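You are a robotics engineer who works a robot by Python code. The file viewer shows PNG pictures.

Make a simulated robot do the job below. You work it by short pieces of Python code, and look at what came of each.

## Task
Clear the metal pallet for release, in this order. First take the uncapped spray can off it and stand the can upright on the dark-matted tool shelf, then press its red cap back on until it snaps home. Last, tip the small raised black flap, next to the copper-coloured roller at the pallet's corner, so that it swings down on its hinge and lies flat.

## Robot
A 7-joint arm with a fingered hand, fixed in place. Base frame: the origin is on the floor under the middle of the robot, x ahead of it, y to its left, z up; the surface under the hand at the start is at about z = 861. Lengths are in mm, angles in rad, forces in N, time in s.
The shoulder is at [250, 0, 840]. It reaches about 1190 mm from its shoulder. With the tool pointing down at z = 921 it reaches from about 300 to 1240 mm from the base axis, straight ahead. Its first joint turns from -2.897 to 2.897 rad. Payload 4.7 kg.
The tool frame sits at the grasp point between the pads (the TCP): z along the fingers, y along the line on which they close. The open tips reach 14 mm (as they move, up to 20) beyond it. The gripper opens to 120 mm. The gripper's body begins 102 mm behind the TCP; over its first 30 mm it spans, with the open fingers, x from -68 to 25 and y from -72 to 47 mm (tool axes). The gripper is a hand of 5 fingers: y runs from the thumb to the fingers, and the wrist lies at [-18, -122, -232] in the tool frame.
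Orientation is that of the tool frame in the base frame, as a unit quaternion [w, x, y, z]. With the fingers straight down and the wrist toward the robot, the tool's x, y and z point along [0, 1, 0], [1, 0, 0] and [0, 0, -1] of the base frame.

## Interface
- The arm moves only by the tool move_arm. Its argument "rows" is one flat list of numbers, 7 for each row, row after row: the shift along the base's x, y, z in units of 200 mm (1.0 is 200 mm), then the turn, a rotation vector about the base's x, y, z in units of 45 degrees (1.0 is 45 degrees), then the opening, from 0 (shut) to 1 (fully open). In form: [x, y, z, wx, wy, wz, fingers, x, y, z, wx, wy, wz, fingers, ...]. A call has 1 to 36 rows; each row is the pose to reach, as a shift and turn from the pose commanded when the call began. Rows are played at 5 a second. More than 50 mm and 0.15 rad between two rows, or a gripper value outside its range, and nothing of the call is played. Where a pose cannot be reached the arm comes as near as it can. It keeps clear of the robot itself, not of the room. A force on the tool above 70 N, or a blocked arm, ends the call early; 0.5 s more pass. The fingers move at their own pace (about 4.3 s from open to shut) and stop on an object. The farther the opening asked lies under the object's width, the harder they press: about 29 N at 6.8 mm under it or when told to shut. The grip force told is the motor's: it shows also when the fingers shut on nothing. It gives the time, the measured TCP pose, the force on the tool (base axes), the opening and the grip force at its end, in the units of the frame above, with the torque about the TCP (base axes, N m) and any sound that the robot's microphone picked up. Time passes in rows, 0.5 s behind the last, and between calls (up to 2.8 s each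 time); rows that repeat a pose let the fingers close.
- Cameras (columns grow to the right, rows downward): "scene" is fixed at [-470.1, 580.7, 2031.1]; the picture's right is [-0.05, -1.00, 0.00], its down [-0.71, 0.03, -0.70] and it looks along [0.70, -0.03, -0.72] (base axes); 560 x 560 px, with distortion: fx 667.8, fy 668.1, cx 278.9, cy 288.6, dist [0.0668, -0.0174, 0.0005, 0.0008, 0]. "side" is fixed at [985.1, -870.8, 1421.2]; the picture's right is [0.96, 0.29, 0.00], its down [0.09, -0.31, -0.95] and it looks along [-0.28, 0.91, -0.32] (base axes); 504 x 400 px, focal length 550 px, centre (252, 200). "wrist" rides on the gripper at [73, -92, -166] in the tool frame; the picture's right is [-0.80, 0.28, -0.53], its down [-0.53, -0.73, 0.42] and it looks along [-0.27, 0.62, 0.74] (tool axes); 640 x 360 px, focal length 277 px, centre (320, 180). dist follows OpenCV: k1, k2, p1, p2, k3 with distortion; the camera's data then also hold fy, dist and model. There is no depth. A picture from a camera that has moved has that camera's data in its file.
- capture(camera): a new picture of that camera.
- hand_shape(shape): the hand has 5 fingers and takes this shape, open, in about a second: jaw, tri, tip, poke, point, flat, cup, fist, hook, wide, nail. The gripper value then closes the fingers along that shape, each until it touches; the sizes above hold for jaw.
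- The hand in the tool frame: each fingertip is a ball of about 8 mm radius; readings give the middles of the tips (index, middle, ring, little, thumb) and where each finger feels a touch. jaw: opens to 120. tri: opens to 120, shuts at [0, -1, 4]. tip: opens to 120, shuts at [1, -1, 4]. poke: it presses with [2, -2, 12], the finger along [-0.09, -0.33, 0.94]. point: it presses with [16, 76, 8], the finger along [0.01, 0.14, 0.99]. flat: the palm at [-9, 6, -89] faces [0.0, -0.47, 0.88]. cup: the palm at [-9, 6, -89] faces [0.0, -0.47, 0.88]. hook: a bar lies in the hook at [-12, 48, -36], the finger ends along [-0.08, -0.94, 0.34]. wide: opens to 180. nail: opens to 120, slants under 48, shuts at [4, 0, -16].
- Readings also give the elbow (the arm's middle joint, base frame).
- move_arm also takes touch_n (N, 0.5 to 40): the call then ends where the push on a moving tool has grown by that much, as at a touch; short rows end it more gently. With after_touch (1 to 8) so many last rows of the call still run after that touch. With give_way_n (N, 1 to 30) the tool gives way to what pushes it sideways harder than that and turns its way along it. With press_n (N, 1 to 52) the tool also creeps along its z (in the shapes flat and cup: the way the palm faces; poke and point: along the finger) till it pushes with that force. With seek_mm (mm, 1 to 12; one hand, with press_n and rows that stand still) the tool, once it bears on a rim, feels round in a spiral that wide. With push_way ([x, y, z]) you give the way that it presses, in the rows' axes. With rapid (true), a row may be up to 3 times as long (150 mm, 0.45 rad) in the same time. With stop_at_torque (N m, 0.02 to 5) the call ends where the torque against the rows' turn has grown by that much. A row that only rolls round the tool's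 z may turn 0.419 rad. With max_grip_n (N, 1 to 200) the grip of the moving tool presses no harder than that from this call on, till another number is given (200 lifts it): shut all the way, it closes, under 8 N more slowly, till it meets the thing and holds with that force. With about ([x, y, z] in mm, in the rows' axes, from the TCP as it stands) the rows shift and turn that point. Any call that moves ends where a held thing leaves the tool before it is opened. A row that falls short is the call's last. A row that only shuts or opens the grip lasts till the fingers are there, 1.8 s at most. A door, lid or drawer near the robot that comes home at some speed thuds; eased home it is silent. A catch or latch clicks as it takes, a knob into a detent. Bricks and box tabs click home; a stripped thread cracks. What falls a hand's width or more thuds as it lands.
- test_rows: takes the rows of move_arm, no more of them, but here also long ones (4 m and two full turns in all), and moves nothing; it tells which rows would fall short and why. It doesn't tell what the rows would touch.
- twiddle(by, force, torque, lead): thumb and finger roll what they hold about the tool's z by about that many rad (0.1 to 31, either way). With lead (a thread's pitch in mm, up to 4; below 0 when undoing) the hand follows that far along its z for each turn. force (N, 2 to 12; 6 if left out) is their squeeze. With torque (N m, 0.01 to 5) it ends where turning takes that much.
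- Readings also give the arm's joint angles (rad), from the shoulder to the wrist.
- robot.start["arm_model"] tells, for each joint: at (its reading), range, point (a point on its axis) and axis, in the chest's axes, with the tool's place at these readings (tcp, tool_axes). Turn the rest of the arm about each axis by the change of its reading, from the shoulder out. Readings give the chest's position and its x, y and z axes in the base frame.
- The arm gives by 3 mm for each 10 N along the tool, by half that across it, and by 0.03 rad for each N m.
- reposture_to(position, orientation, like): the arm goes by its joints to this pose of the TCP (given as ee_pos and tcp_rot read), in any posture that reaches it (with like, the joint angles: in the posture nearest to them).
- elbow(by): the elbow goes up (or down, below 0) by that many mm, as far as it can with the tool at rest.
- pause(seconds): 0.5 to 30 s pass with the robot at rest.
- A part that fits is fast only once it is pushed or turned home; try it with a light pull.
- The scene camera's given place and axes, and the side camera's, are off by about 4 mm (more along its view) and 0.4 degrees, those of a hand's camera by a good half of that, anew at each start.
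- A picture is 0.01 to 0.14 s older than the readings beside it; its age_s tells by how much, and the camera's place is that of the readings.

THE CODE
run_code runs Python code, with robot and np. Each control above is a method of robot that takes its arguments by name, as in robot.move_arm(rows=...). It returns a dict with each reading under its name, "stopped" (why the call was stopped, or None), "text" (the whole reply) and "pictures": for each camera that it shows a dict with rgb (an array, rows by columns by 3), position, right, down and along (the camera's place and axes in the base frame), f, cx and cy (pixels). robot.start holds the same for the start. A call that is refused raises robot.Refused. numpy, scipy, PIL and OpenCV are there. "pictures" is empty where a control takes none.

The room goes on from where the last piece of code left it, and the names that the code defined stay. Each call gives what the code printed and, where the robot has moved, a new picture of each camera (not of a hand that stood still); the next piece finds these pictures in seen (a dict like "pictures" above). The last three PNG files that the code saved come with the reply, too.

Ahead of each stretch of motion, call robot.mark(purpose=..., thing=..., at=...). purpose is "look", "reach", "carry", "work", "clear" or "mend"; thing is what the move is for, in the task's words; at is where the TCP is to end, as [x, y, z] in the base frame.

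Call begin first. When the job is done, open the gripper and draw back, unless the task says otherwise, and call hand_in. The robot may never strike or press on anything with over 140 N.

Request:
begin()

```text
The code runs in /workdir/runs/start0.
t: 0.0
ee_pos: [485.9, 491.1, 1268.8]
tcp_rot: [0.0, 0.707, 0.707, 0.0]
contact_force: [-0.6, -0.1, -0.9]
wrist_torque: [0.0, -0.04, 0.0]
opening: 119.7
grasp_force: 0.1
shape: jaw
fingertips: [[6.8, 67.8, 3.9], [-12.3, 67.5, 4.2], [-33.5, 69.2, 0.1], [-51.4, 66.9, -22.3], [-0.2, -68.6, 3.7]]
joint angles: [-1.335, 0.159, -0.12, 1.208, -0.63, 1.693, 1.19]
elbow: [269.7, 91.1, 1324.6]
chest position: [249.3, -0.2, 840.1]
chest axes: [[1.0, 0.0, -0.0001], [0.0, 1.0, -0.0001], [0.0001, 0.0001, 1.0]]
at 0 s; pictures: scene, wrist, side
```

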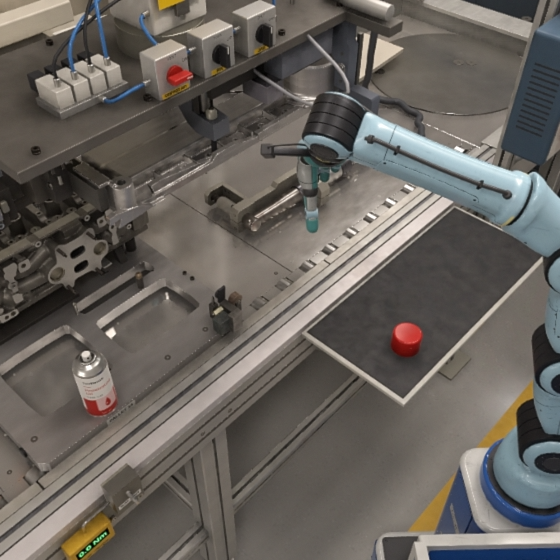

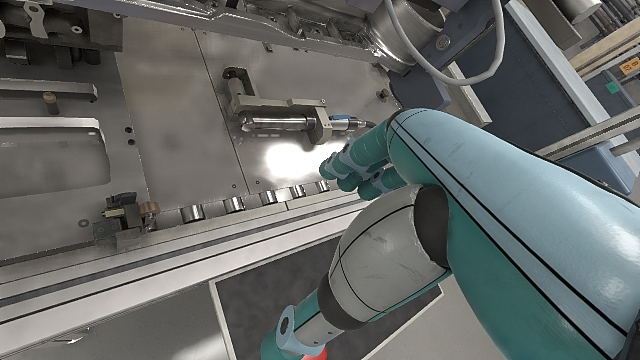

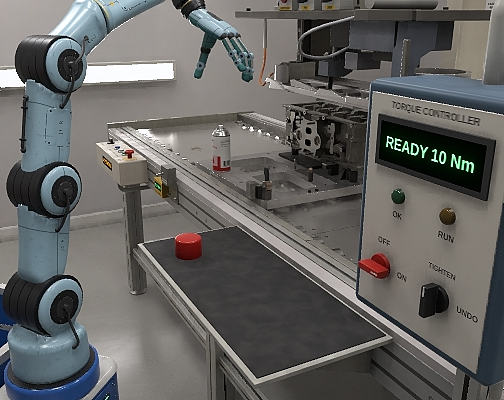

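```python
from PIL import Image
import cv2, json
S=robot.start
for k,v in S.items():
    if k!='pictures': print(k,v)
for k,p in S['pictures'].items():
    print(k,{a:(b if a!='rgb' else b.shape) for a,b in p.items()})
def crop(p,box,scale,name,grid=0):
    im=Image.fromarray(np.asarray(p['rgb']).astype(np.uint8)).crop(box)
    im=im.resize((im.width*scale,im.height*scale),Image.BICUBIC)
    im.save(name); return im
P=S['pictures']
crop(P['scene'],(0,200,280,480),4,'a.png')
crop(P['side'],(150,100,330,280),6,'b.png')
crop(P['wrist'],(60,160,220,270),7,'c.png')
```

```text
stopped None
text t: 0.0
ee_pos: [485.9, 491.1, 1268.8]
tcp_rot: [0.0, 0.707, 0.707, 0.0]
contact_force: [-0.6, -0.1, -0.9]
wrist_torque: [0.0, -0.04, 0.0]
opening: 119.7
grasp_force: 0.1
shape: jaw
fingertips: [[6.8, 67.8, 3.9], [-12.3, 67.5, 4.2], [-33.5, 69.2, 0.1], [-51.4, 66.9, -22.3], [-0.2, -68.6, 3.7]]
joint angles: [-1.335, 0.159, -0.12, 1.208, -0.63, 1.693, 1.19]
elbow: [269.7, 91.1, 1324.6]
chest position: [249.3, -0.2, 840.1]
chest axes: [[1.0, 0.0, -0.0001], [0.0, 1.0, -0.0001], [0.0001, 0.0001, 1.0]]
t 0.0
ee_pos [485.9, 491.1, 1268.8]
tcp_rot [0.0, 0.707, 0.707, 0.0]
contact_force [-0.6, -0.1, -0.9]
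wrist_torque [0.0, -0.04, 0.0]
opening 119.7
grasp_force 0.1
shape jaw
fingertips [[6.8, 67.8, 3.9], [-12.3, 67.5, 4.2], [-33.5, 69.2, 0.1], [-51.4, 66.9, -22.3], [-0.2, -68.6, 3.7]]
joint angles [-1.335, 0.159, -0.12, 1.208, -0.63, 1.693, 1.19]
elbow [269.7, 91.1, 1324.6]
chest position [249.3, -0.2, 840.1]
chest axes [[1.0, 0.0, -0.0001], [0.0, 1.0, -0.0001], [0.0001, 0.0001, 1.0]]
arm_model {'at': [-1.335, 0.15882, -0.12113, 1.20777, -0.63059, 1.69297, 1.18962], 'range': [[-2.86234, 2.86234], [-1.46608, 2.05949], [-0.45379, 1.65806], [0.03491, 2.56563], [-2.86234, 2.86234], [-2.00713, 2.00713], [-3.00197, 3.00197]], 'point': [[-0.1, -0.1, -159.9], [-0.1, -0.1, 0.1], [8.9, 37.4, 240.8], [21.0, 87.6, 482.9], [48.4, 201.9, 567.4], [113.5, 472.7, 661.4], [155.7, 472.8, 605.5]], 'axis': [[0.0001, 0.0001, -1.0], [-0.9723, 0.2337, -0.0001], [-0.9723, 0.2337, -0.0001], [-0.9723, 0.2337, -0.0001], [0.2214, 0.9213, 0.3197], [-0.7413, 0.372, -0.5587], [0.6019, 0.0001, -0.7985]], 'slides': [False, False, False, False, False, False, False], 'tcp': [236.0, 490.6, 429.1], 'tool_axes': [[-0.0001, 1.0, 0.0001], [1.0, 0.0001, 0.0001], [0.0001, 0.0001, -1.0]]}
scene {'position': array([-470.1,  580.7, 2031.1]), 'right': array([-0.0458, -0.9989,  0.    ]), 'down': array([-0.7145,  0.0328, -0.6989]), 'along': array([ 0.6981, -0.032 , -0.7152]), 'f': 667.8, 'cx': 278.9, 'cy': 288.6, 'fy': 668.1, 'dist': array([ 0.0668, -0.0174,  0.0005,  0.0008,  0.    ]), 'model': 'radial', 'age_s': 0.076, 'rgb': (560, 560, 3)}
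wrist {'position': array([ 393.6,  565.3, 1435.1]), 'right': array([ 0.2791, -0.8047,  0.5241]), 'down': array([-0.7324, -0.5313, -0.4258]), 'along': array([ 0.621 , -0.265 , -0.7376]), 'f': 276.9, 'cx': 320.0, 'cy': 180.0, 'age_s': 0.041, 'rgb': (360, 640, 3)}
side {'position': array([ 985.1, -870.8, 1421.2]), 'right': array([0.9566, 0.2915, 0.    ]), 'down': array([ 0.0935, -0.3068, -0.9472]), 'along': array([-0.2761,  0.906 , -0.3207]), 'f': 549.5, 'cx': 252.0, 'cy': 200.0, 'age_s': 0.058, 'rgb': (400, 504, 3)}
at 0 s; pictures: a.png, b.png, c.png
```

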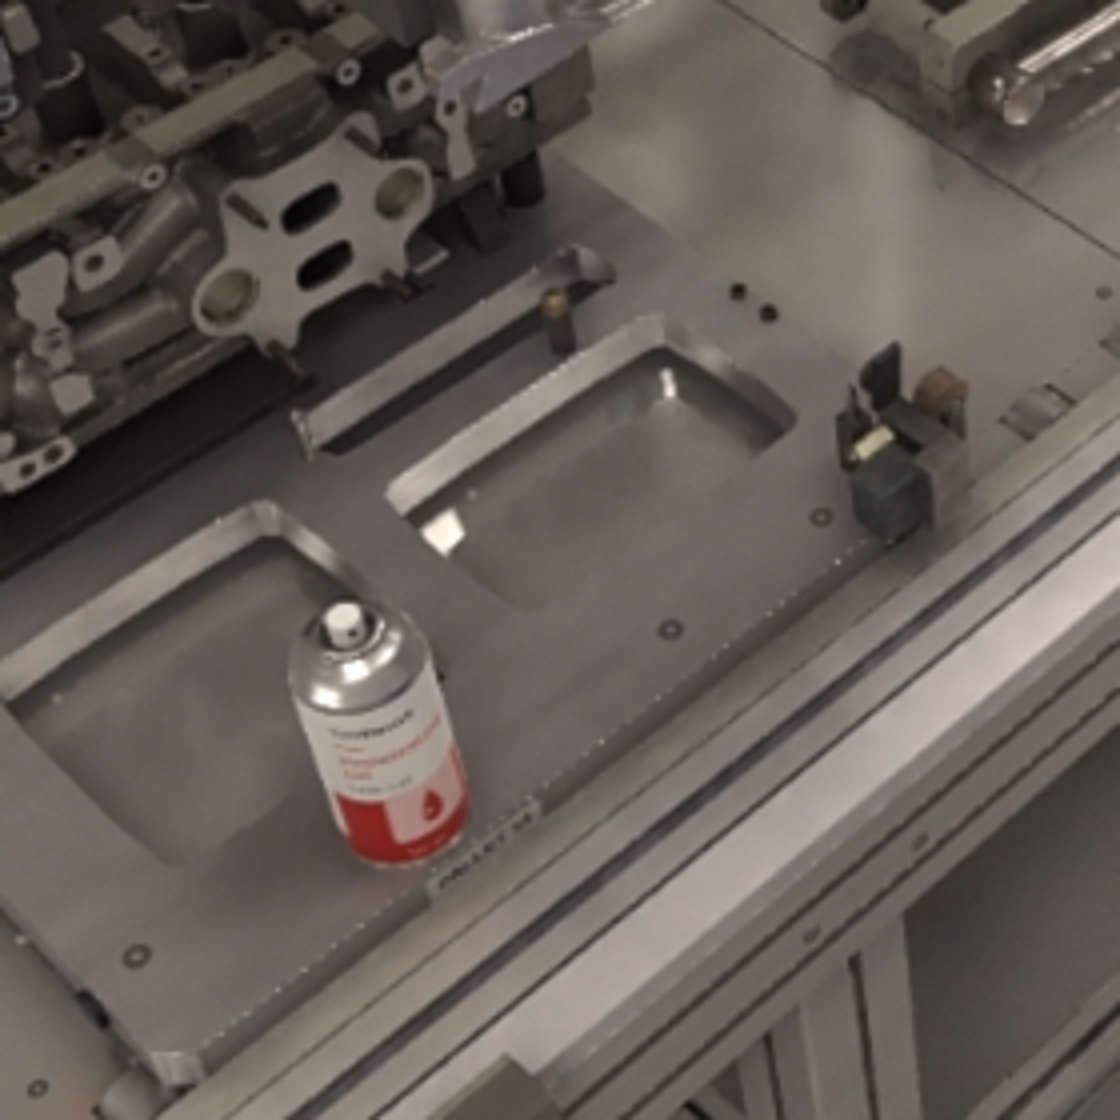

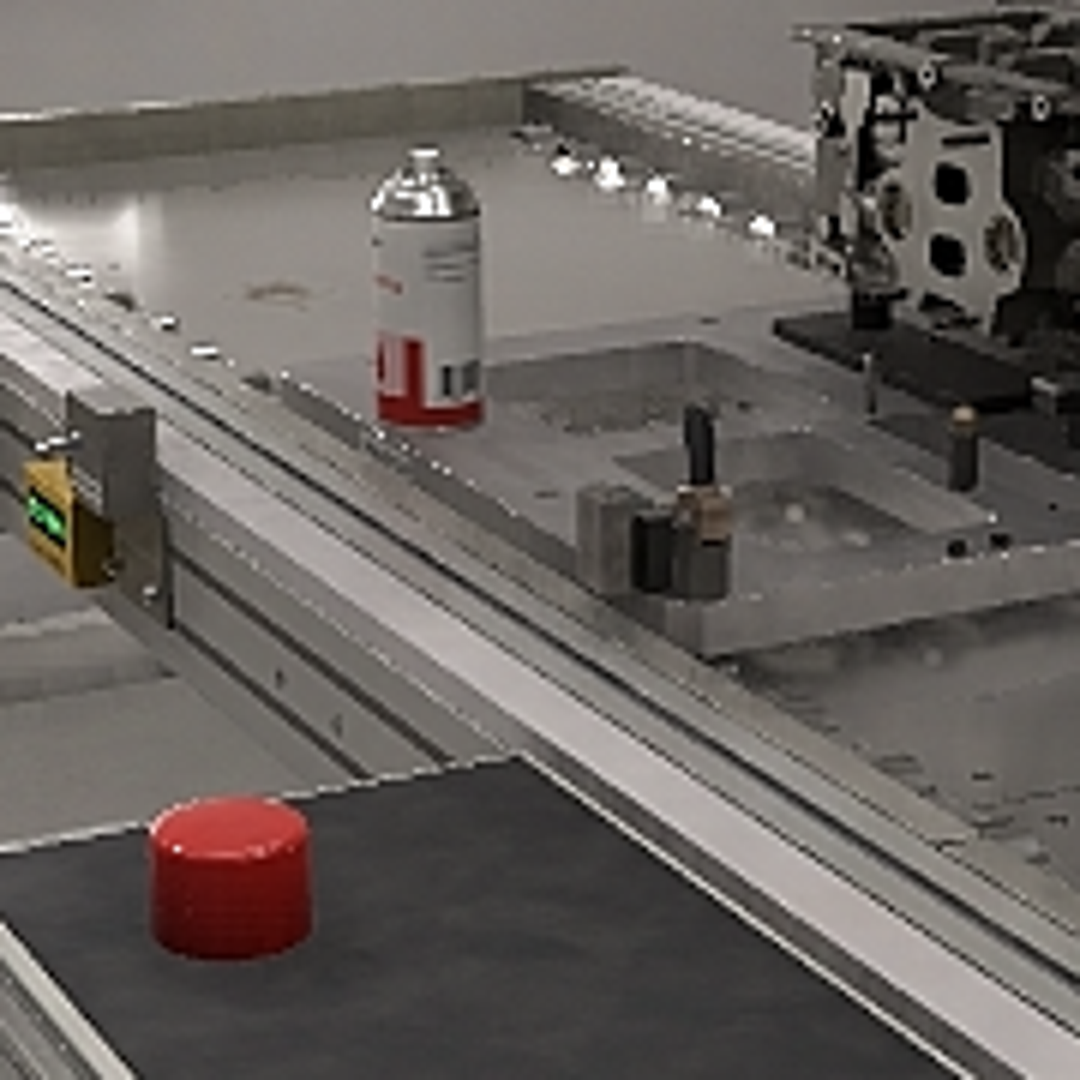

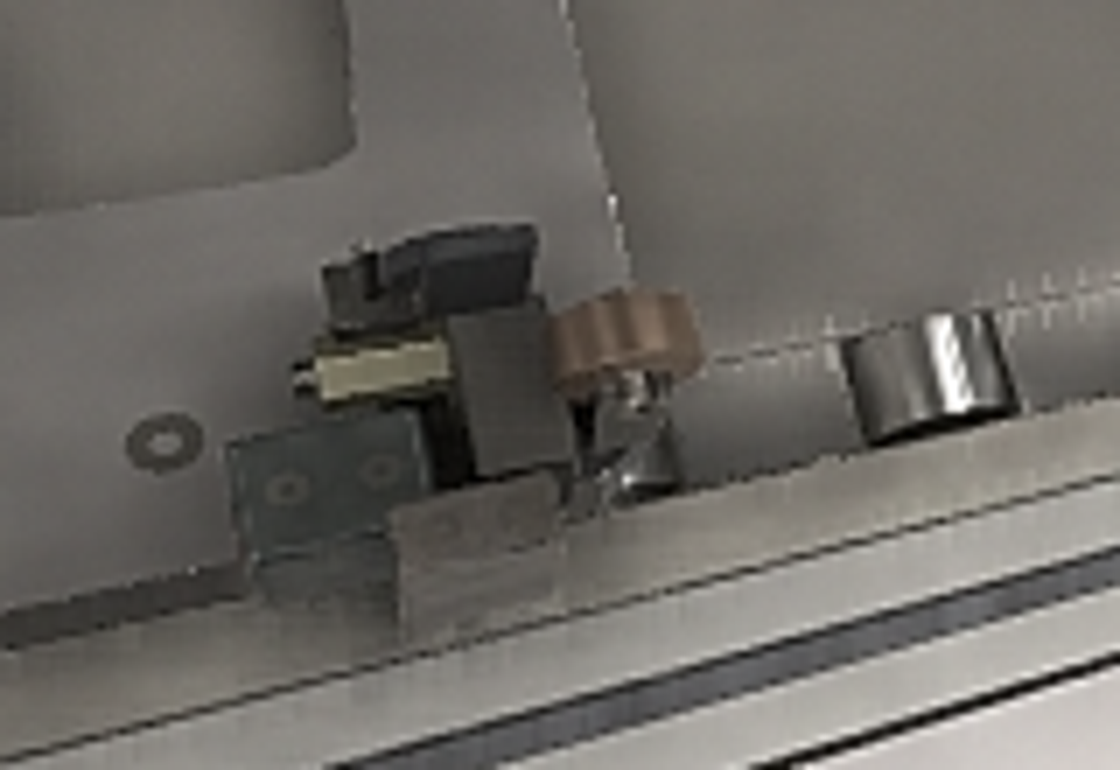

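```python
from scipy.spatial.transform import Rotation as Rot
np.set_printoptions(precision=2,suppress=True)
def K(p): return np.array([[p['f'],0,p['cx']],[0,p.get('fy',p['f']),p['cy']],[0,0,1.]])
def ray(p,u,v):
    d=p.get('dist',None)
    if d is None: x,y=(u-p['cx'])/p['f'],(v-p['cy'])/p.get('fy',p['f'])
    else: x,y=cv2.undistortPoints(np.array([[[u,v]]],float),K(p),np.array(d,float))[0,0]
    r=np.array(p['right'])*x+np.array(p['down'])*y+np.array(p['along'])
    return np.array(p['position'],float),r/np.linalg.norm(r)
def proj(p,X):
    X=np.atleast_2d(np.array(X,float))-np.array(p['position'])
    c=np.stack([X@np.array(p['right']),X@np.array(p['down']),X@np.array(p['along'])],1)
    d=p.get('dist',None)
    if d is None: d=np.zeros(5)
    return cv2.projectPoints(c,np.zeros(3),np.zeros(3),K(p),np.array(d,float))[0][:,0]
def tri(*obs):
    A=np.zeros((3,3));b=np.zeros(3);rs=[]
    for p,u,v in obs:
        o,r=ray(p,u,v);M=np.eye(3)-np.outer(r,r);A+=M;b+=M@o;rs.append((o,M))
    X=np.linalg.solve(A,b)
    return X,np.array([np.linalg.norm(M@(X-o)) for o,M in rs])
def onz(p,u,v,z):
    o,r=ray(p,u,v);return o+r*(z-o[2])/r[2]
def crop(p,box,scale,name,pts=None,tick=10):
    from PIL import ImageDraw
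    im=Image.fromarray(np.asarray(p['rgb']).astype(np.uint8)).crop(box)
    im=im.resize((im.width*scale,im.height*scale),Image.BICUBIC)
    d=ImageDraw.Draw(im)
    if tick:
        for u in range((box[0]//tick+1)*tick,box[2],tick):
            x=(u-box[0]+.5)*scale; d.line([x,0,x,8],fill='yellow'); d.text((x+2,8),str(u),fill='yellow')
        for v in range((box[1]//tick+1)*tick,box[3],tick):
            y=(v-box[1]+.5)*scale; d.line([0,y,8,y],fill='yellow'); d.text((10,y-5),str(v),fill='yellow')
    if pts is not None:
        for u,v in pts:
            x,y=(u-box[0]+.5)*scale,(v-box[1]+.5)*scale
            d.ellipse([x-1.2,y-1.2,x+1.2,y+1.2],fill=(0,255,0))
    im.save(name)
sc,sd,w0=P['scene'],P['side'],P['wrist']
A=lambda x,y:(sc,x/4-.5,200+y/4-.5)
B=lambda x,y:(sd,150+x/6-.5,100+y/6-.5)
C=lambda x,y:(w0,60+x/7-.5,160+y/7-.5)
print('nozzle',tri(A(343,613),B(425,152)))
print('cap top',tri((sc,407,333),B(230,827)))
print('roller',tri(A(942,388),B(710,510),C(628,335)))
print('flap top',tri(A(880,355),B(698,408),C(470,232)))
print('pin top',tri(A(555,298),B(963,412)))
print('screw',tri(A(738,291),B(1000,541),(w0,128.5,129.5)))
print('screw',tri(A(768,313),B(957,548),(w0,131,142)))
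print('shelf corner',tri((sc,304,333),B(521,755),(w0,210,281)))
print('shelf corner',tri((sc,403,403),(sd,137,245)))
crop(sc,(290,190,560,420),4,'a.png')
crop(sc,(190,270,260,350),14,'b.png')
crop(sd,(235,155,295,215),16,'c.png')
```

```text
nozzle (array([ 330.11,  903.2 , 1057.45]), array([0.52, 0.52]))
cap top (array([477.8 , 256.39, 909.71]), array([2.22, 2.22]))
roller (array([569.59, 639.28, 940.66]), array([8. , 4.5, 9.4]))
flap top (array([556.04, 669.63, 984.15]), array([6.17, 3.14, 7.01]))
pin top (array([658.07, 857.08, 939.76]), array([0.3, 0.3]))
screw (array([694.96, 763.29, 899.11]), array([7.43, 3.3 , 8.85]))
screw (array([675.45, 744.44, 898.98]), array([7.45, 3.59, 9.02]))
shelf corner (array([523.73, 485.39, 861.67]), array([8.2 , 2.21, 8.1 ]))
shelf corner (array([325.79, 284.11, 860.68]), array([0.79, 0.79]))
at 0 s; pictures: a.png, b.png, c.png
```

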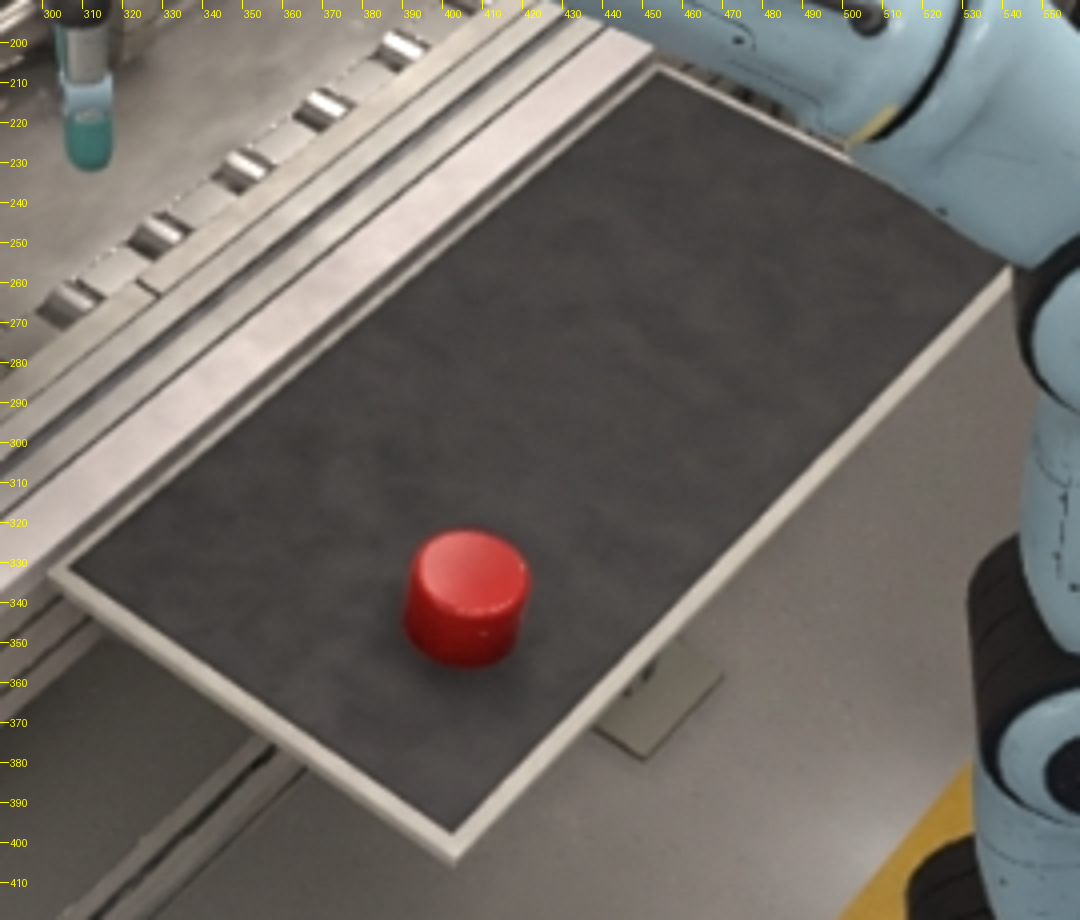

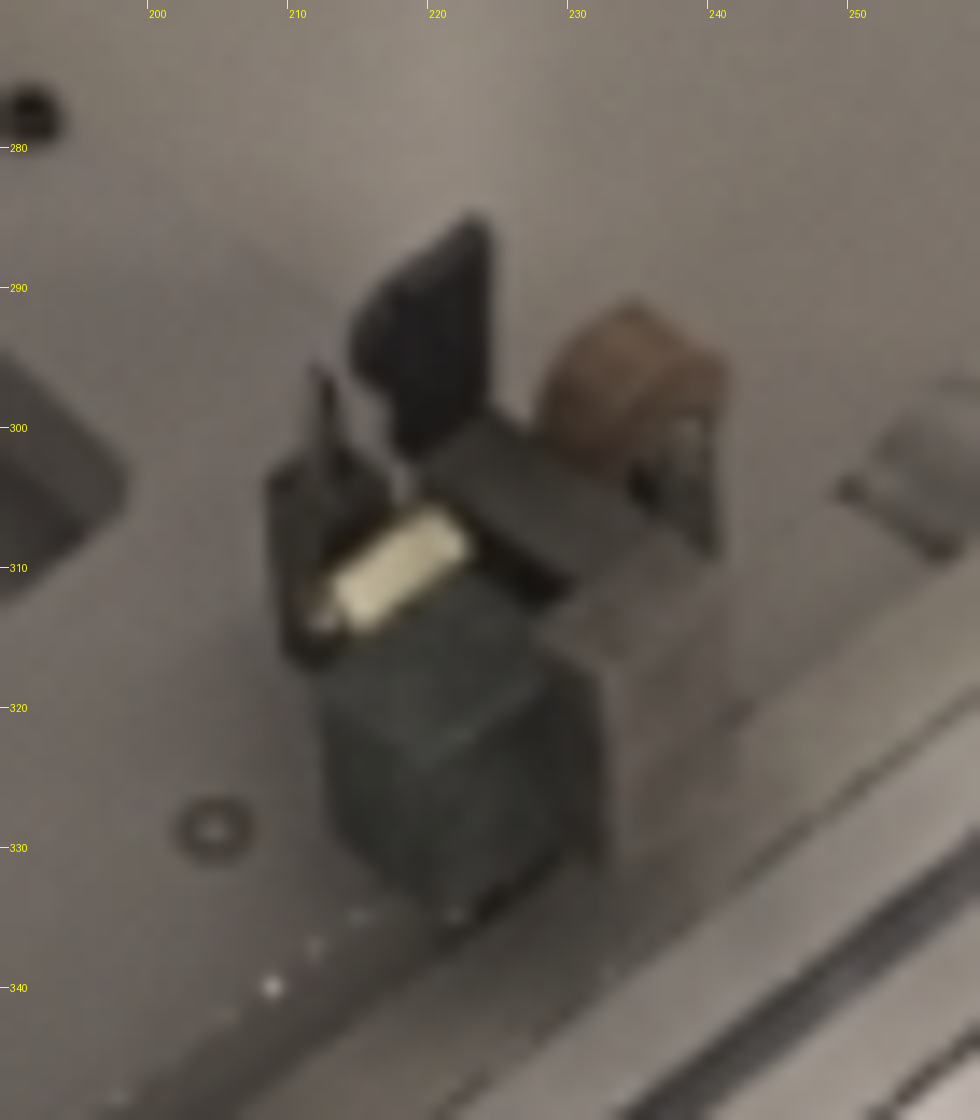

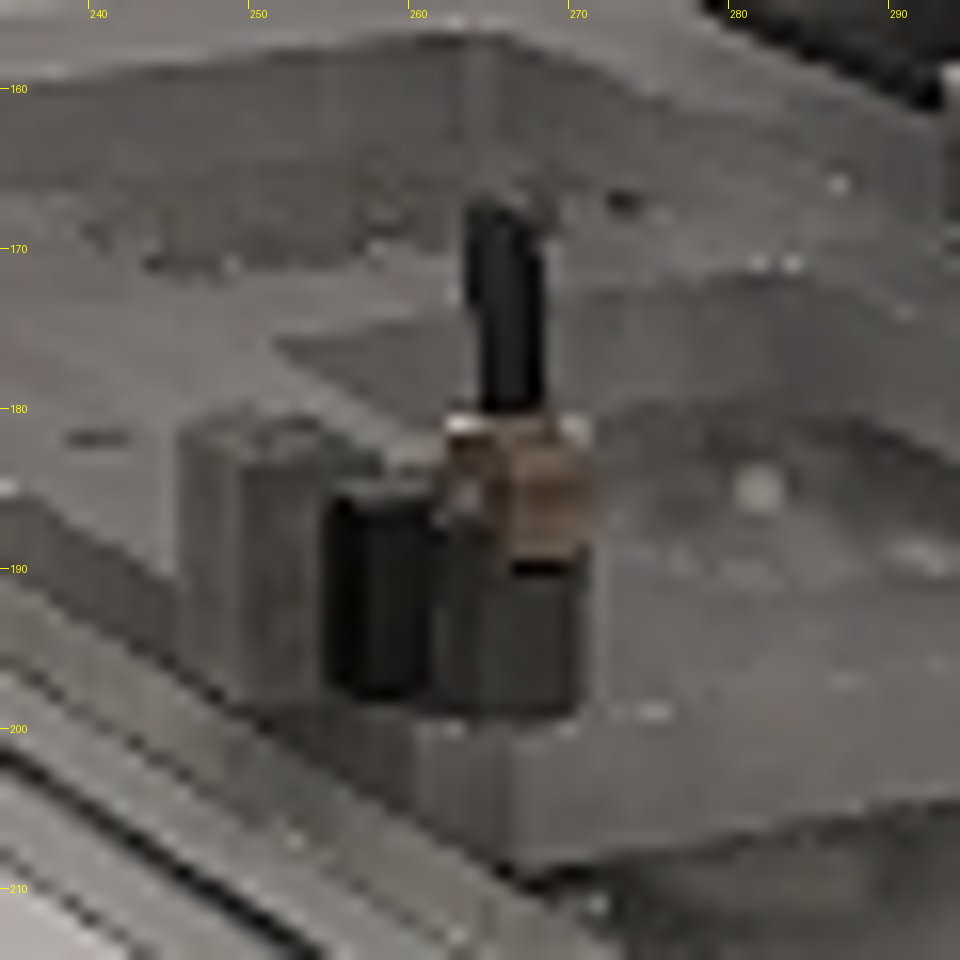

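```python
def Rq(q): return Rot.from_quat([q[1],q[2],q[3],q[0]]).as_matrix()
def tips(r): return np.array(r['ee_pos'])+np.array(r['fingertips'])@Rq(r['tcp_rot']).T
T=tips(S);print(T)
print(proj(sc,T),proj(sd,T),proj(w0,T))
crop(sc,(280,140,380,240),10,'a.png',proj(sc,T))
crop(sd,(170,0,270,100),10,'b.png',proj(sd,T))
crop(w0,(0,0,640,360),2,'c.png',proj(w0,T),tick=20)
```

```text
[[ 553.7  497.9 1264.9]
 [ 553.4  478.8 1264.6]
 [ 555.1  457.6 1268.7]
 [ 552.8  439.7 1291.1]
 [ 417.3  490.9 1265.1]]
[[297.85 183.52]
 [307.93 183.45]
 [319.12 180.81]
 [329.34 171.46]
 [306.92 230.54]] [[246.66  78.27]
 [244.28  79.18]
 [242.34  78.45]
 [239.15  69.9 ]
 [196.22  76.79]] [[331.08 169.76]
 [347.75 181.7 ]
 [369.01 190.78]
 [401.36 193.3 ]
 [280.82 343.82]]
at 0 s; pictures: a.png, b.png, c.png
```

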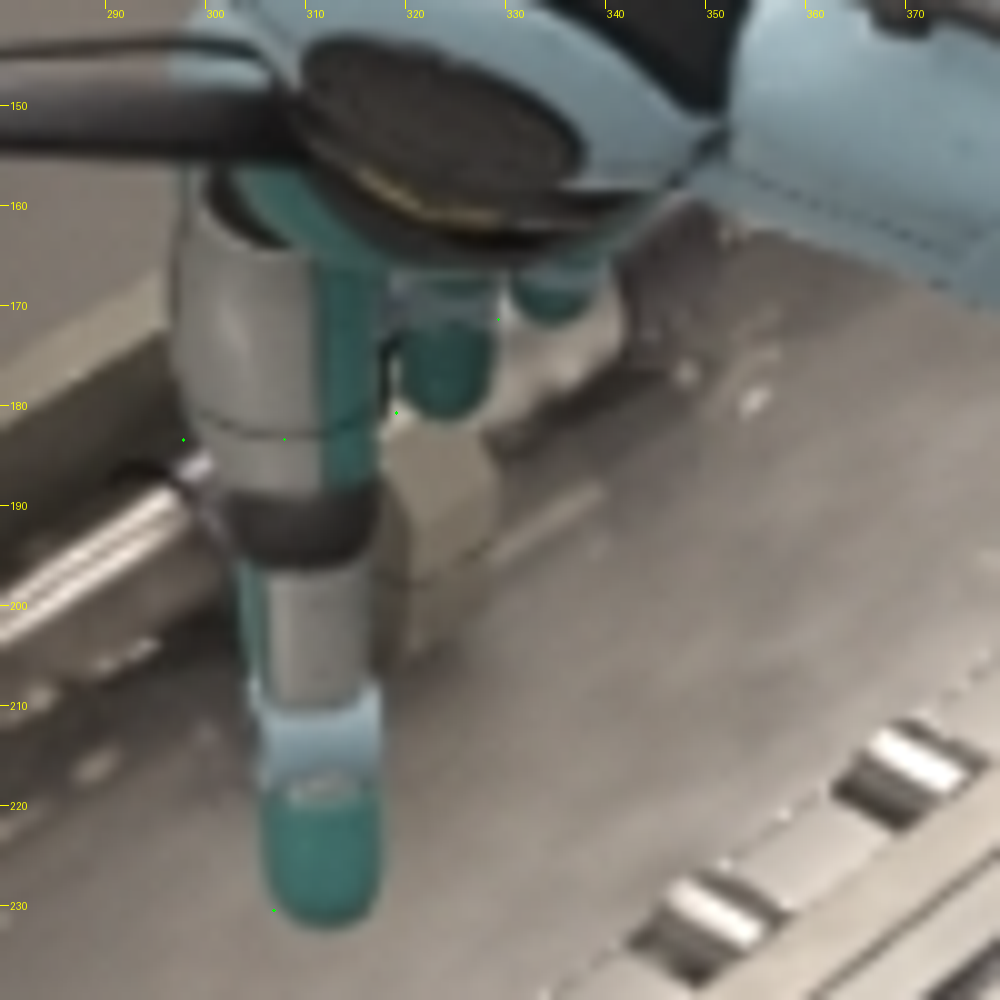

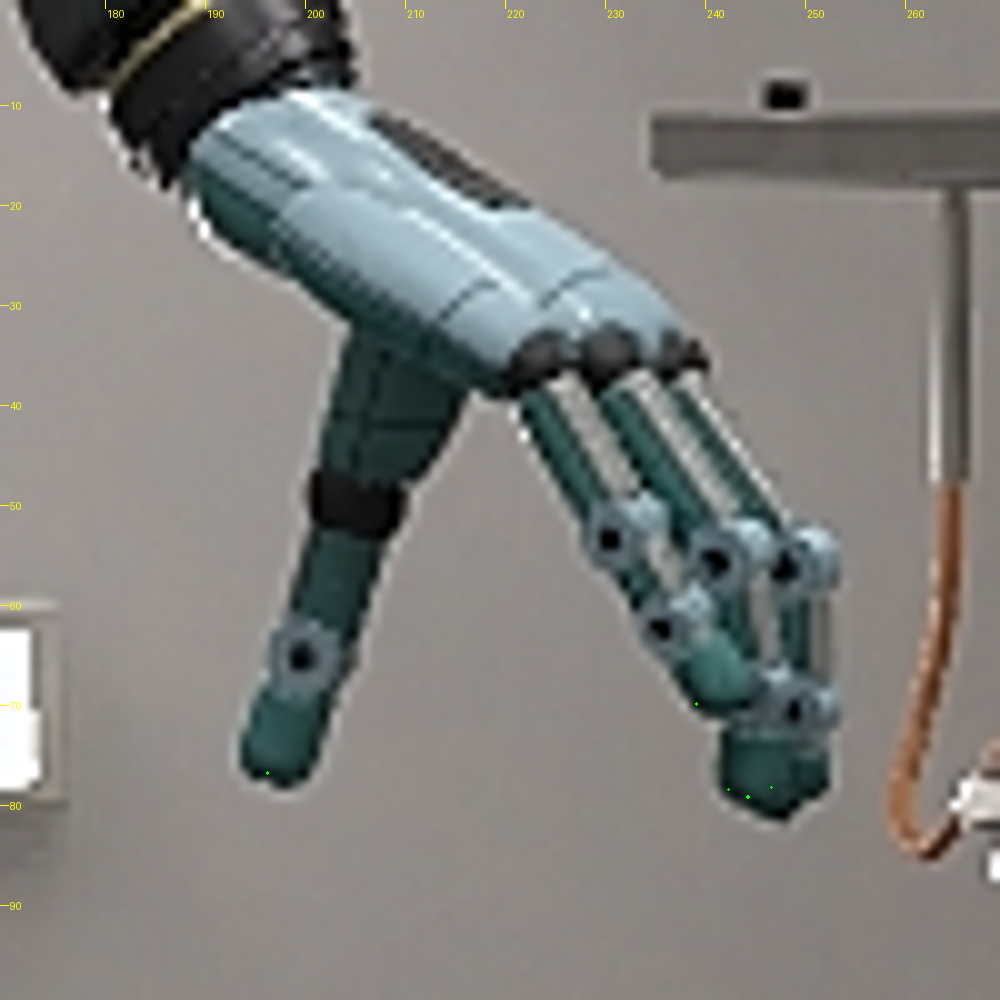

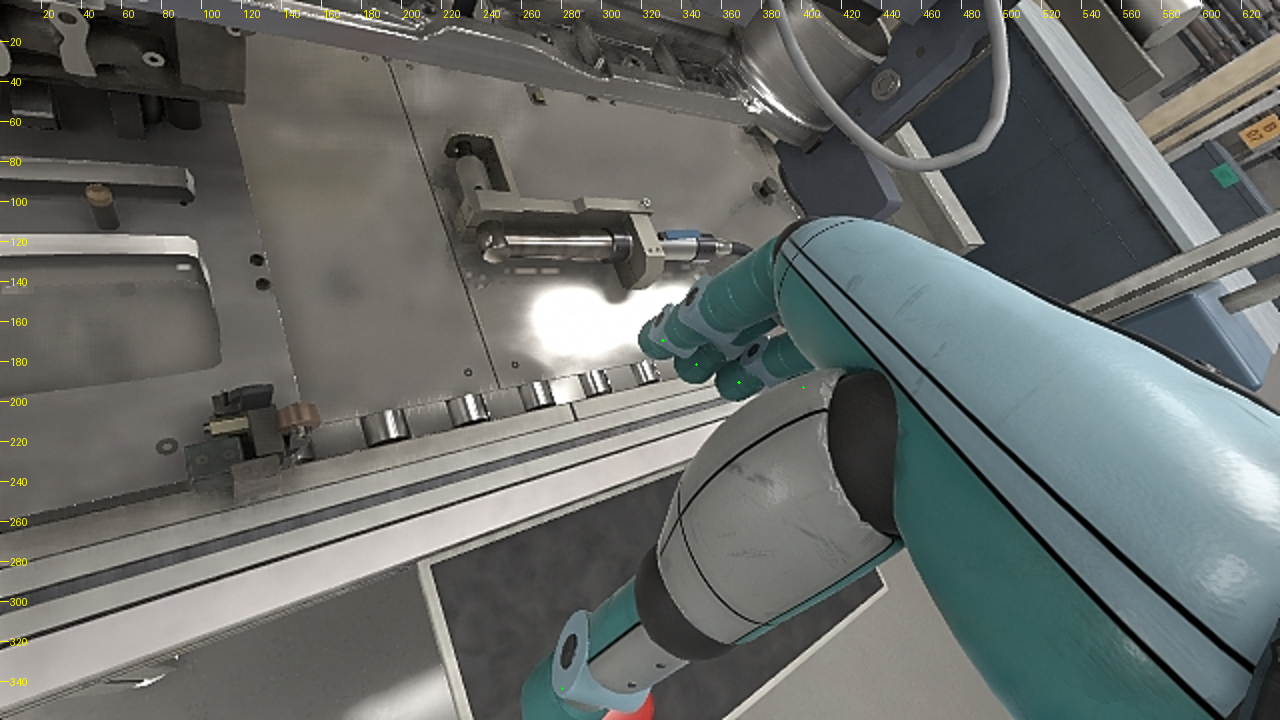

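```python
crop(w0,(30,80,240,300),5,'a.png')
crop(w0,(300,140,460,310),6,'b.png',proj(w0,T))
crop(sd,(125,215,405,395),4,'c.png')
```

```text
at 0 s; pictures: a.png, b.png, c.png
```

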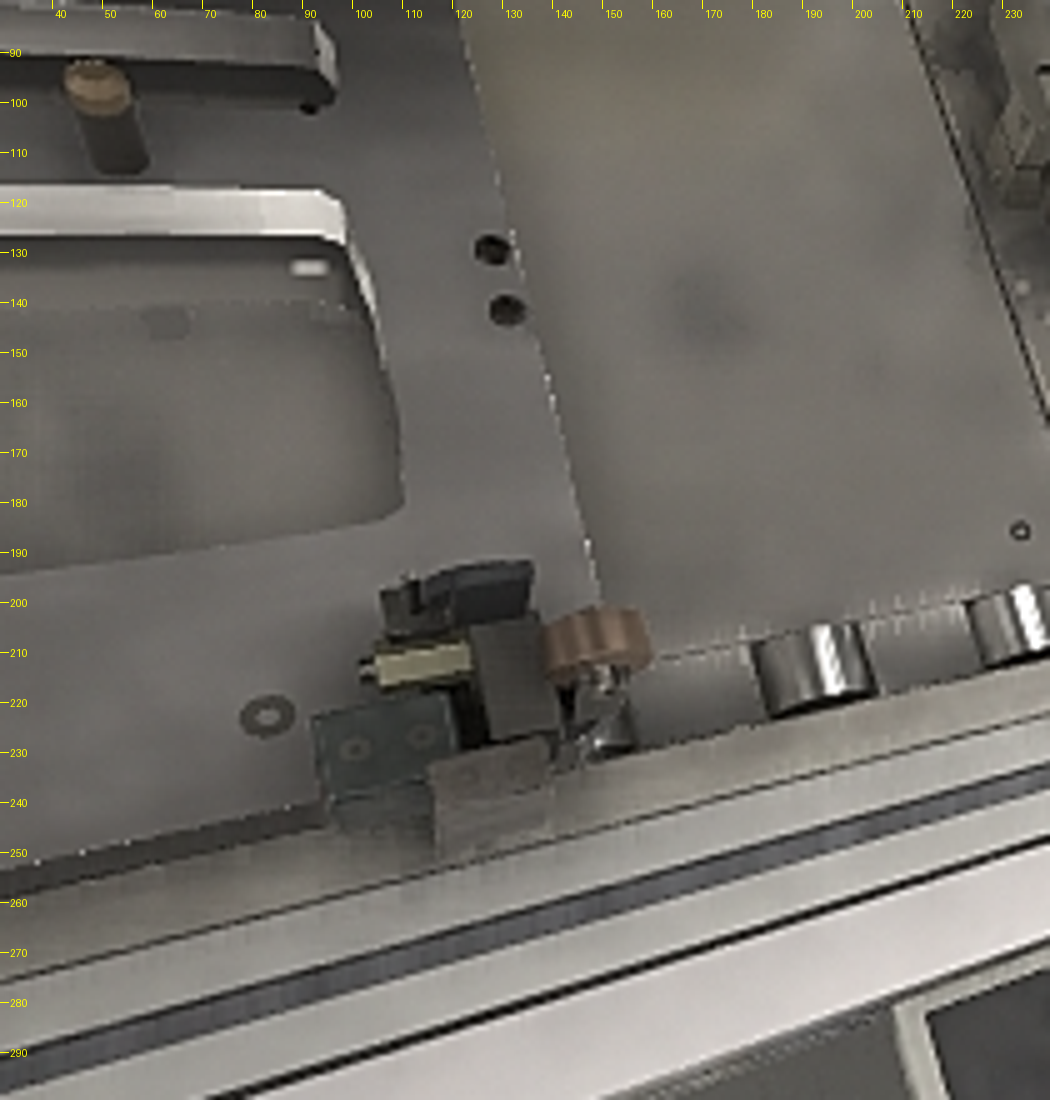

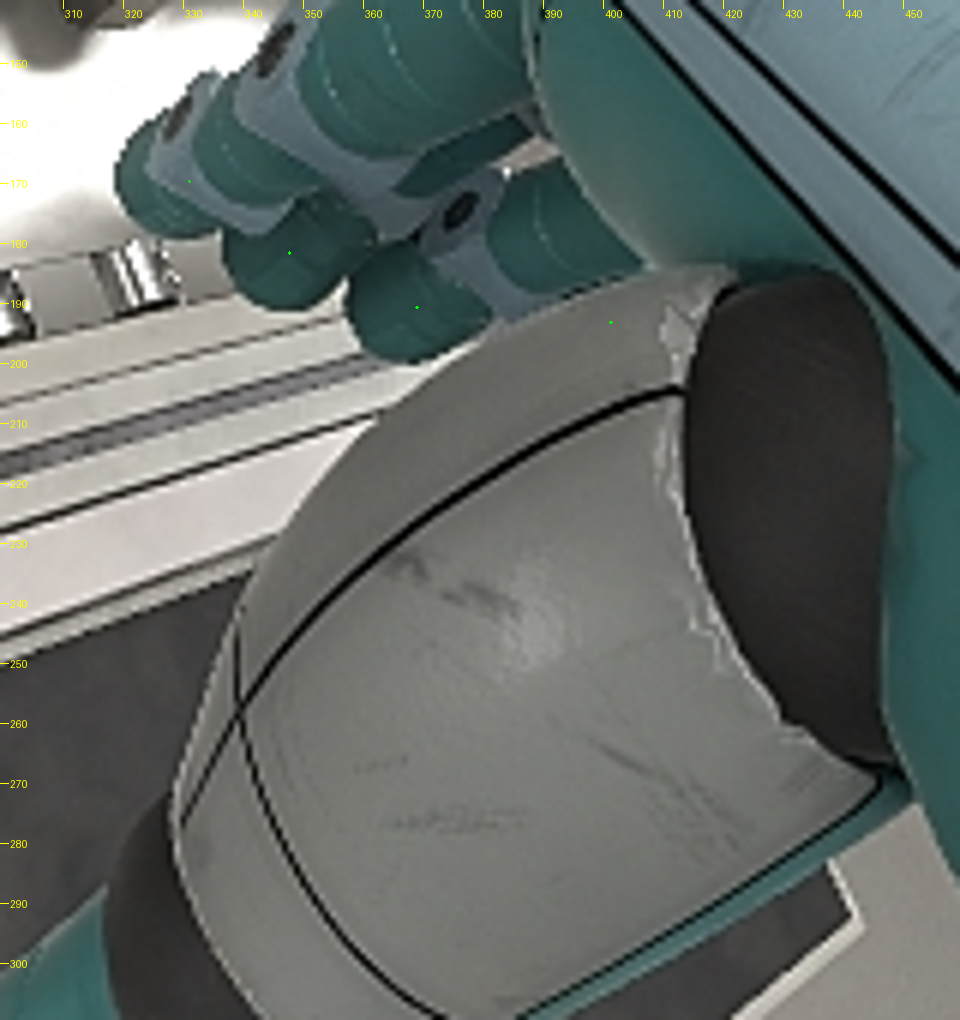

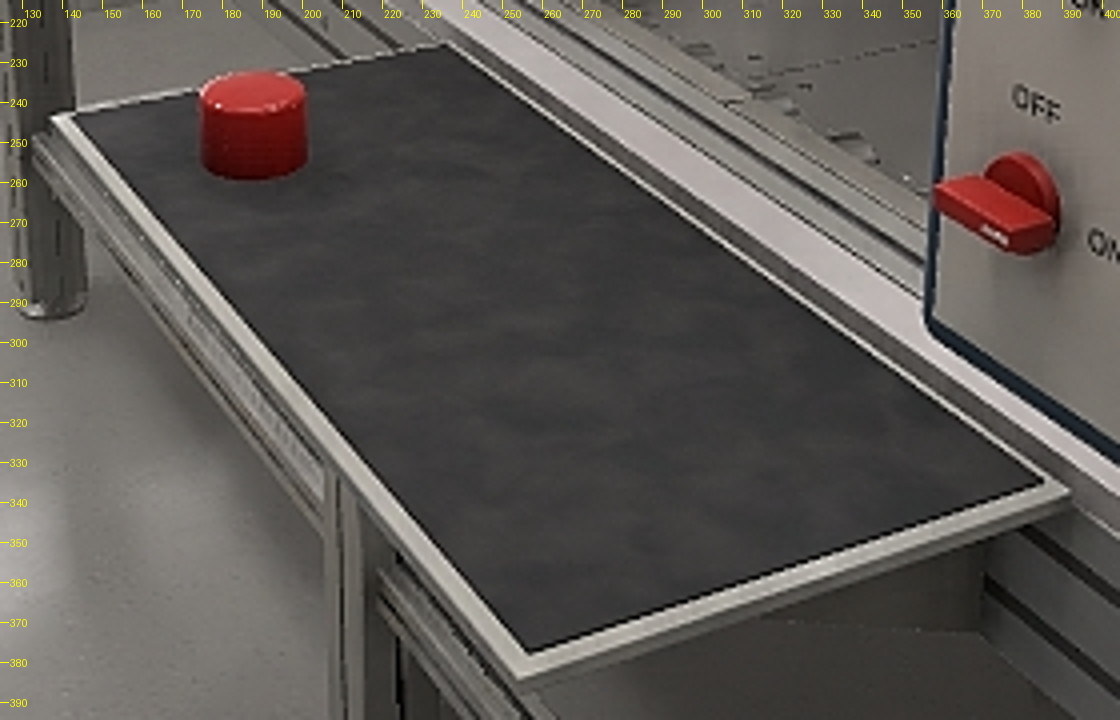

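```python
crop(sc,(55,340,135,425),12,'a.png')
crop(sd,(195,118,250,178),16,'b.png')
crop(sd,(165,222,215,268),18,'c.png')
```

```text
at 0 s; pictures: a.png, b.png, c.png
```

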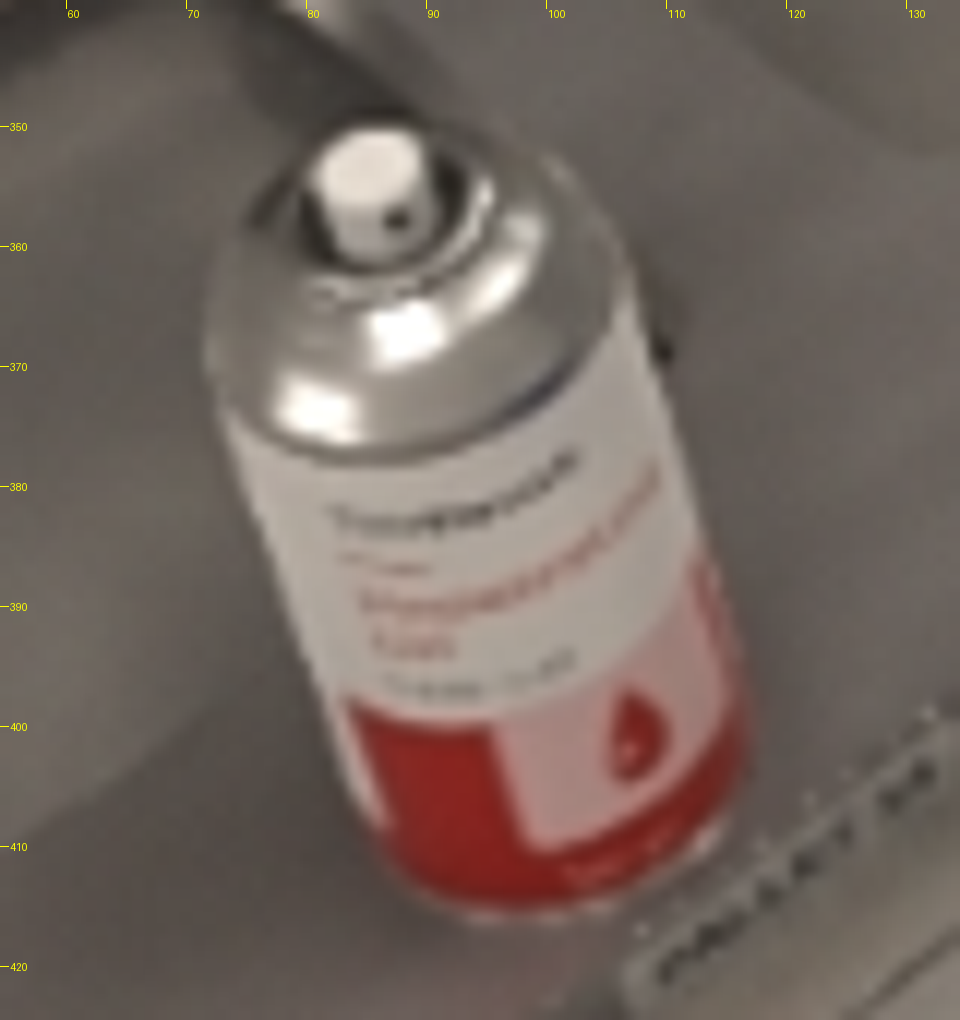

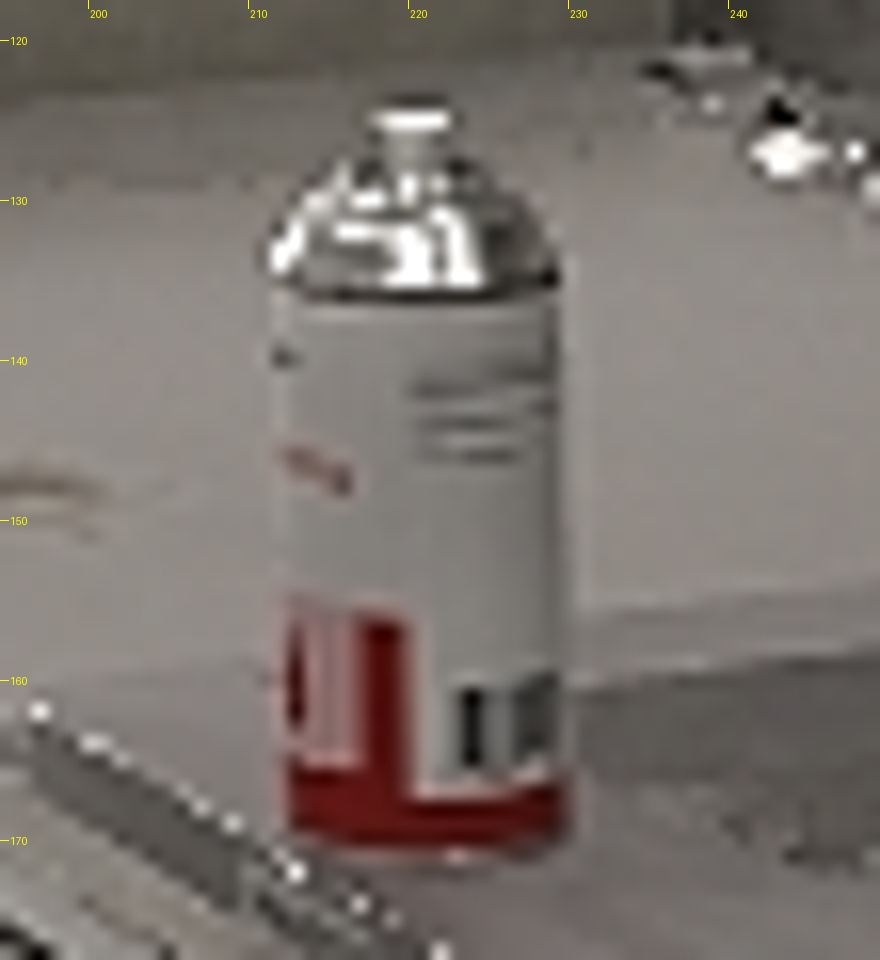

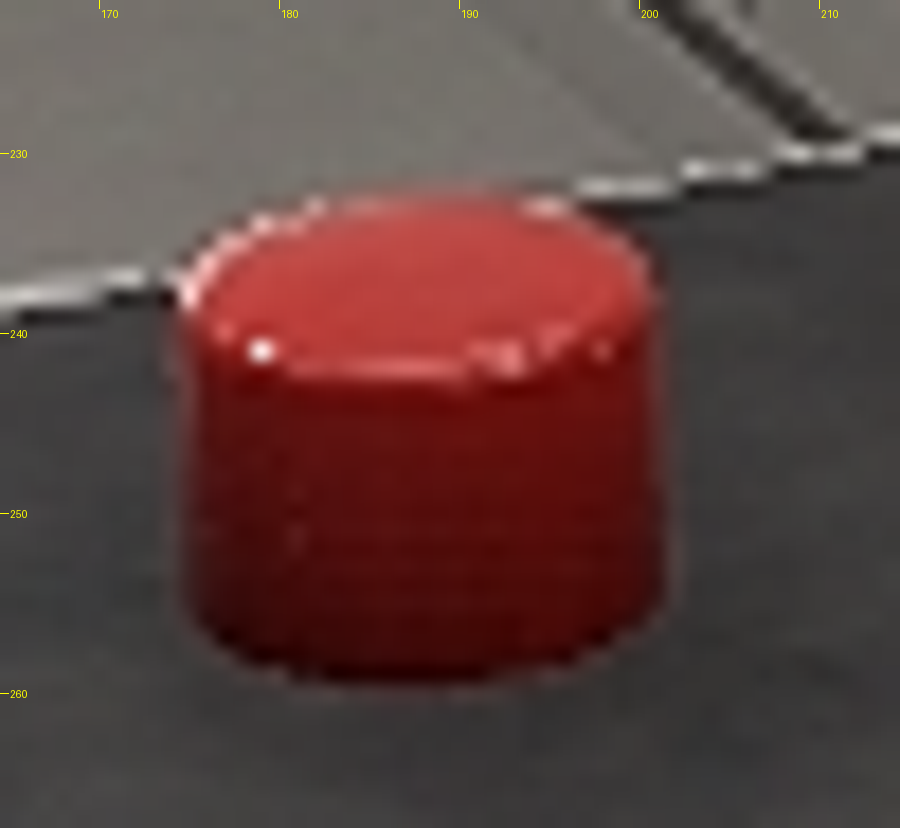

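```python
from scipy.optimize import least_squares
def fix(p,d):
    M=np.stack([p['right'],p['down'],p['along']],1)
    M2=M@Rot.from_rotvec(d[3:]).as_matrix()
    q=dict(p);q['position']=np.array(p['position'])+M@d[:3]
    q['right'],q['down'],q['along']=M2.T
    return q
PIC={'sc':(sc,0),'sd':(sd,1),'w0':(w0,2)}
OBS={ # name: [(pic,u,v,sigma)]
'noz':[('sc',85.3,353.3,.4),('sd',220.3,124.9,.4)],
'cap':[('sc',407.5,332.3,.5),('sd',187.8,237.3,.4)],
'scr1':[('sc',184.0,272.3,.4),('sd',316.2,189.7,.5),('w0',127.9,129.3,.4)],
'scr2':[('sc',191.6,277.8,.4),('sd',309,190.8,.5),('w0',130.9,141.5,.4)],
'pin':[('sc',138.3,274,.6),('sd',310,168.2,.6),('w0',48.7,95.5,.7)],
'ring':[('sc',204.8,328.8,.3),('sd',240.6,181.9,.4),('w0',82.9,222.8,.3)],
'm1':[('sc',307,331.3,.6),('sd',236.2,225.5,.7),('w0',214.8,283,.5)],
'm2':[('sc',402.8,397.7,.5),('sd',143.2,243.2,.6)],
'm3':[('sc',453.8,207,.5),('sd',385.7,334.7,.5)],
'm4':[('sd',256.8,377.6,.5),('w0',441.3,291.7,.5)],
}
CTL=[('sc',T[4],311.7,226.6,.5),('sc',T[2],323.9,176.8,.5),('sc',T[3],334.7,167.3,.5),
('sd',T[4],197.4,74.5,.5),('sd',T[3],241,67.7,.7),
('w0',T[0],329.5,168.3,1),('w0',T[1],346.8,180.7,.7),('w0',T[2],367.8,189.3,.7)]
ZC={'m1':861,'m2':861,'m3':861,'m4':861}
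SAME=[['m1','m2','m3','m4'],['scr1','scr2']]
def BA(verbose=True):
    global D,PT
    names=list(OBS)
    X0=[tri(*[(PIC[c][0],u,v) for c,u,v,s in OBS[n]])[0] for n in names]
    def f(x):
        d=x[:18].reshape(3,6)*[1,1,1,1e-3,1e-3,1e-3];X=x[18:].reshape(-1,3)
        cams={k:fix(p,d[i]) for k,(p,i) in PIC.items()}
        r=[]
        for n,Xi in zip(names,X):
            for c,u,v,s in OBS[n]: r+=list((proj(cams[c],Xi)[0]-[u,v])/s)
            if n in ZC: r.append((Xi[2]-ZC[n])/3)
        for g in SAME:
            z=np.array([X[names.index(n)][2] for n in g]);r+=list((z-z.mean())/.3)
        for c,Xi,u,v,s in CTL: r+=list((proj(cams[c],Xi)[0]-[u,v])/s)
        for i,k in enumerate([1,1,.6]): r+=list(d[i]/(k*np.array([3,3,5,.005,.005,.005])))
        return np.array(r)
    s=least_squares(f,np.r_[np.zeros(18),np.ravel(X0)],loss='soft_l1',f_scale=2)
    D=s.x[:18].reshape(3,6)*[1,1,1,1e-3,1e-3,1e-3];PT=dict(zip(names,s.x[18:].reshape(-1,3)))
    sig=np.sqrt(np.diag(np.linalg.inv(s.jac.T@s.jac)))[18:].reshape(-1,3)
    if verbose:
        print(s.x[:18].reshape(3,6),s.cost)
        cams={k:fix(p,D[i]) for k,(p,i) in PIC.items()}
        for n,sg in zip(names,sig): print(n,PT[n],sg,[(c,(proj(cams[c],PT[n])[0]-[u,v]).round(1).tolist()) for c,u,v,_ in OBS[n]])
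        print([(c,(proj(cams[c],Xi)[0]-[u,v]).round(1).tolist()) for c,Xi,u,v,_ in CTL])
BA()
SC,SD,W0=fix(sc,D[0]),fix(sd,D[1]),fix(w0,D[2])
def circ(c,r,z,n=48):
    a=np.linspace(0,2*np.pi,n,endpoint=False);return np.stack([c[0]+r*np.cos(a),c[1]+r*np.sin(a),z+0*a],1)
c=PT['noz'];zp=PT['ring'][2]
M=np.vstack([circ(c,31,zp),circ(c,31,c[2]-30),circ(c,7.5,c[2],16)])
crop(SC,(55,340,135,425),12,'a.png',proj(SC,M))
crop(SD,(195,118,250,178),16,'b.png',proj(SD,M))
c=PT['cap'];M=np.vstack([circ(c,32.5,PT['m1'][2]),circ(c,31,c[2])])
crop(SD,(165,222,215,268),18,'c.png',proj(SD,M))
```

```text
[[ 0.62  3.41  2.13 -3.09 -6.72 -8.27]
 [-1.45 -0.87  6.82 -3.16 -1.18 -3.19]
 [ 0.23  0.39 -0.37 -3.24  3.41  0.87]] 109.61223746693305
noz [ 323.1   910.71 1049.04] [1.7  1.75 1.94] [('sc', [0.1, 0.1]), ('sd', [0.2, -0.2])]
cap [474.81 262.92 904.55] [1.45 1.59 1.44] [('sc', [0.1, 0.1]), ('sd', [0.1, -0.0])]
scr1 [691.93 768.97 892.26] [1.65 1.54 1.87] [('sc', [-0.4, 0.4]), ('sd', [-0.3, -0.3]), ('w0', [0.4, -0.1])]
scr2 [672.72 749.63 892.26] [1.59 1.48 1.87] [('sc', [-0.4, 0.3]), ('sd', [-0.3, -0.2]), ('w0', [0.4, -0.1])]
pin [650.17 869.07 932.05] [1.87 2.06 2.35] [('sc', [-0.8, 0.1]), ('sd', [-0.4, -0.3]), ('w0', [0.5, 0.1])]
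ring [506.36 707.79 905.69] [1.92 1.75 5.96] [('sc', [0.6, -2.4]), ('sd', [13.3, 3.6]), ('w0', [-0.5, 0.3])]
m1 [521.29 480.2  858.99] [1.49 1.26 1.24] [('sc', [-0.3, 0.9]), ('sd', [-1.1, -0.1]), ('w0', [0.3, -0.5])]
m2 [335.86 290.93 858.96] [1.7  1.69 1.24] [('sc', [-0.2, -0.2]), ('sd', [-0.5, 0.2])]
m3 [960.81  46.42 858.87] [2.08 2.17 1.24] [('sc', [0.2, -0.5]), ('sd', [-0.1, -0.3])]
m4 [ 770.6  -145.29  858.98] [1.86 2.45 1.24] [('sd', [0.1, 0.0]), ('w0', [-0.0, 0.1])]
[('sc', [-0.1, 0.0]), ('sc', [0.4, 0.2]), ('sc', [-0.0, 0.3]), ('sd', [0.1, 0.0]), ('sd', [-0.3, 0.0]), ('w0', [0.3, 0.1]), ('w0', [-0.3, -0.4]), ('w0', [-0.1, 0.1])]
at 0 s; pictures: a.png, b.png, c.png
```

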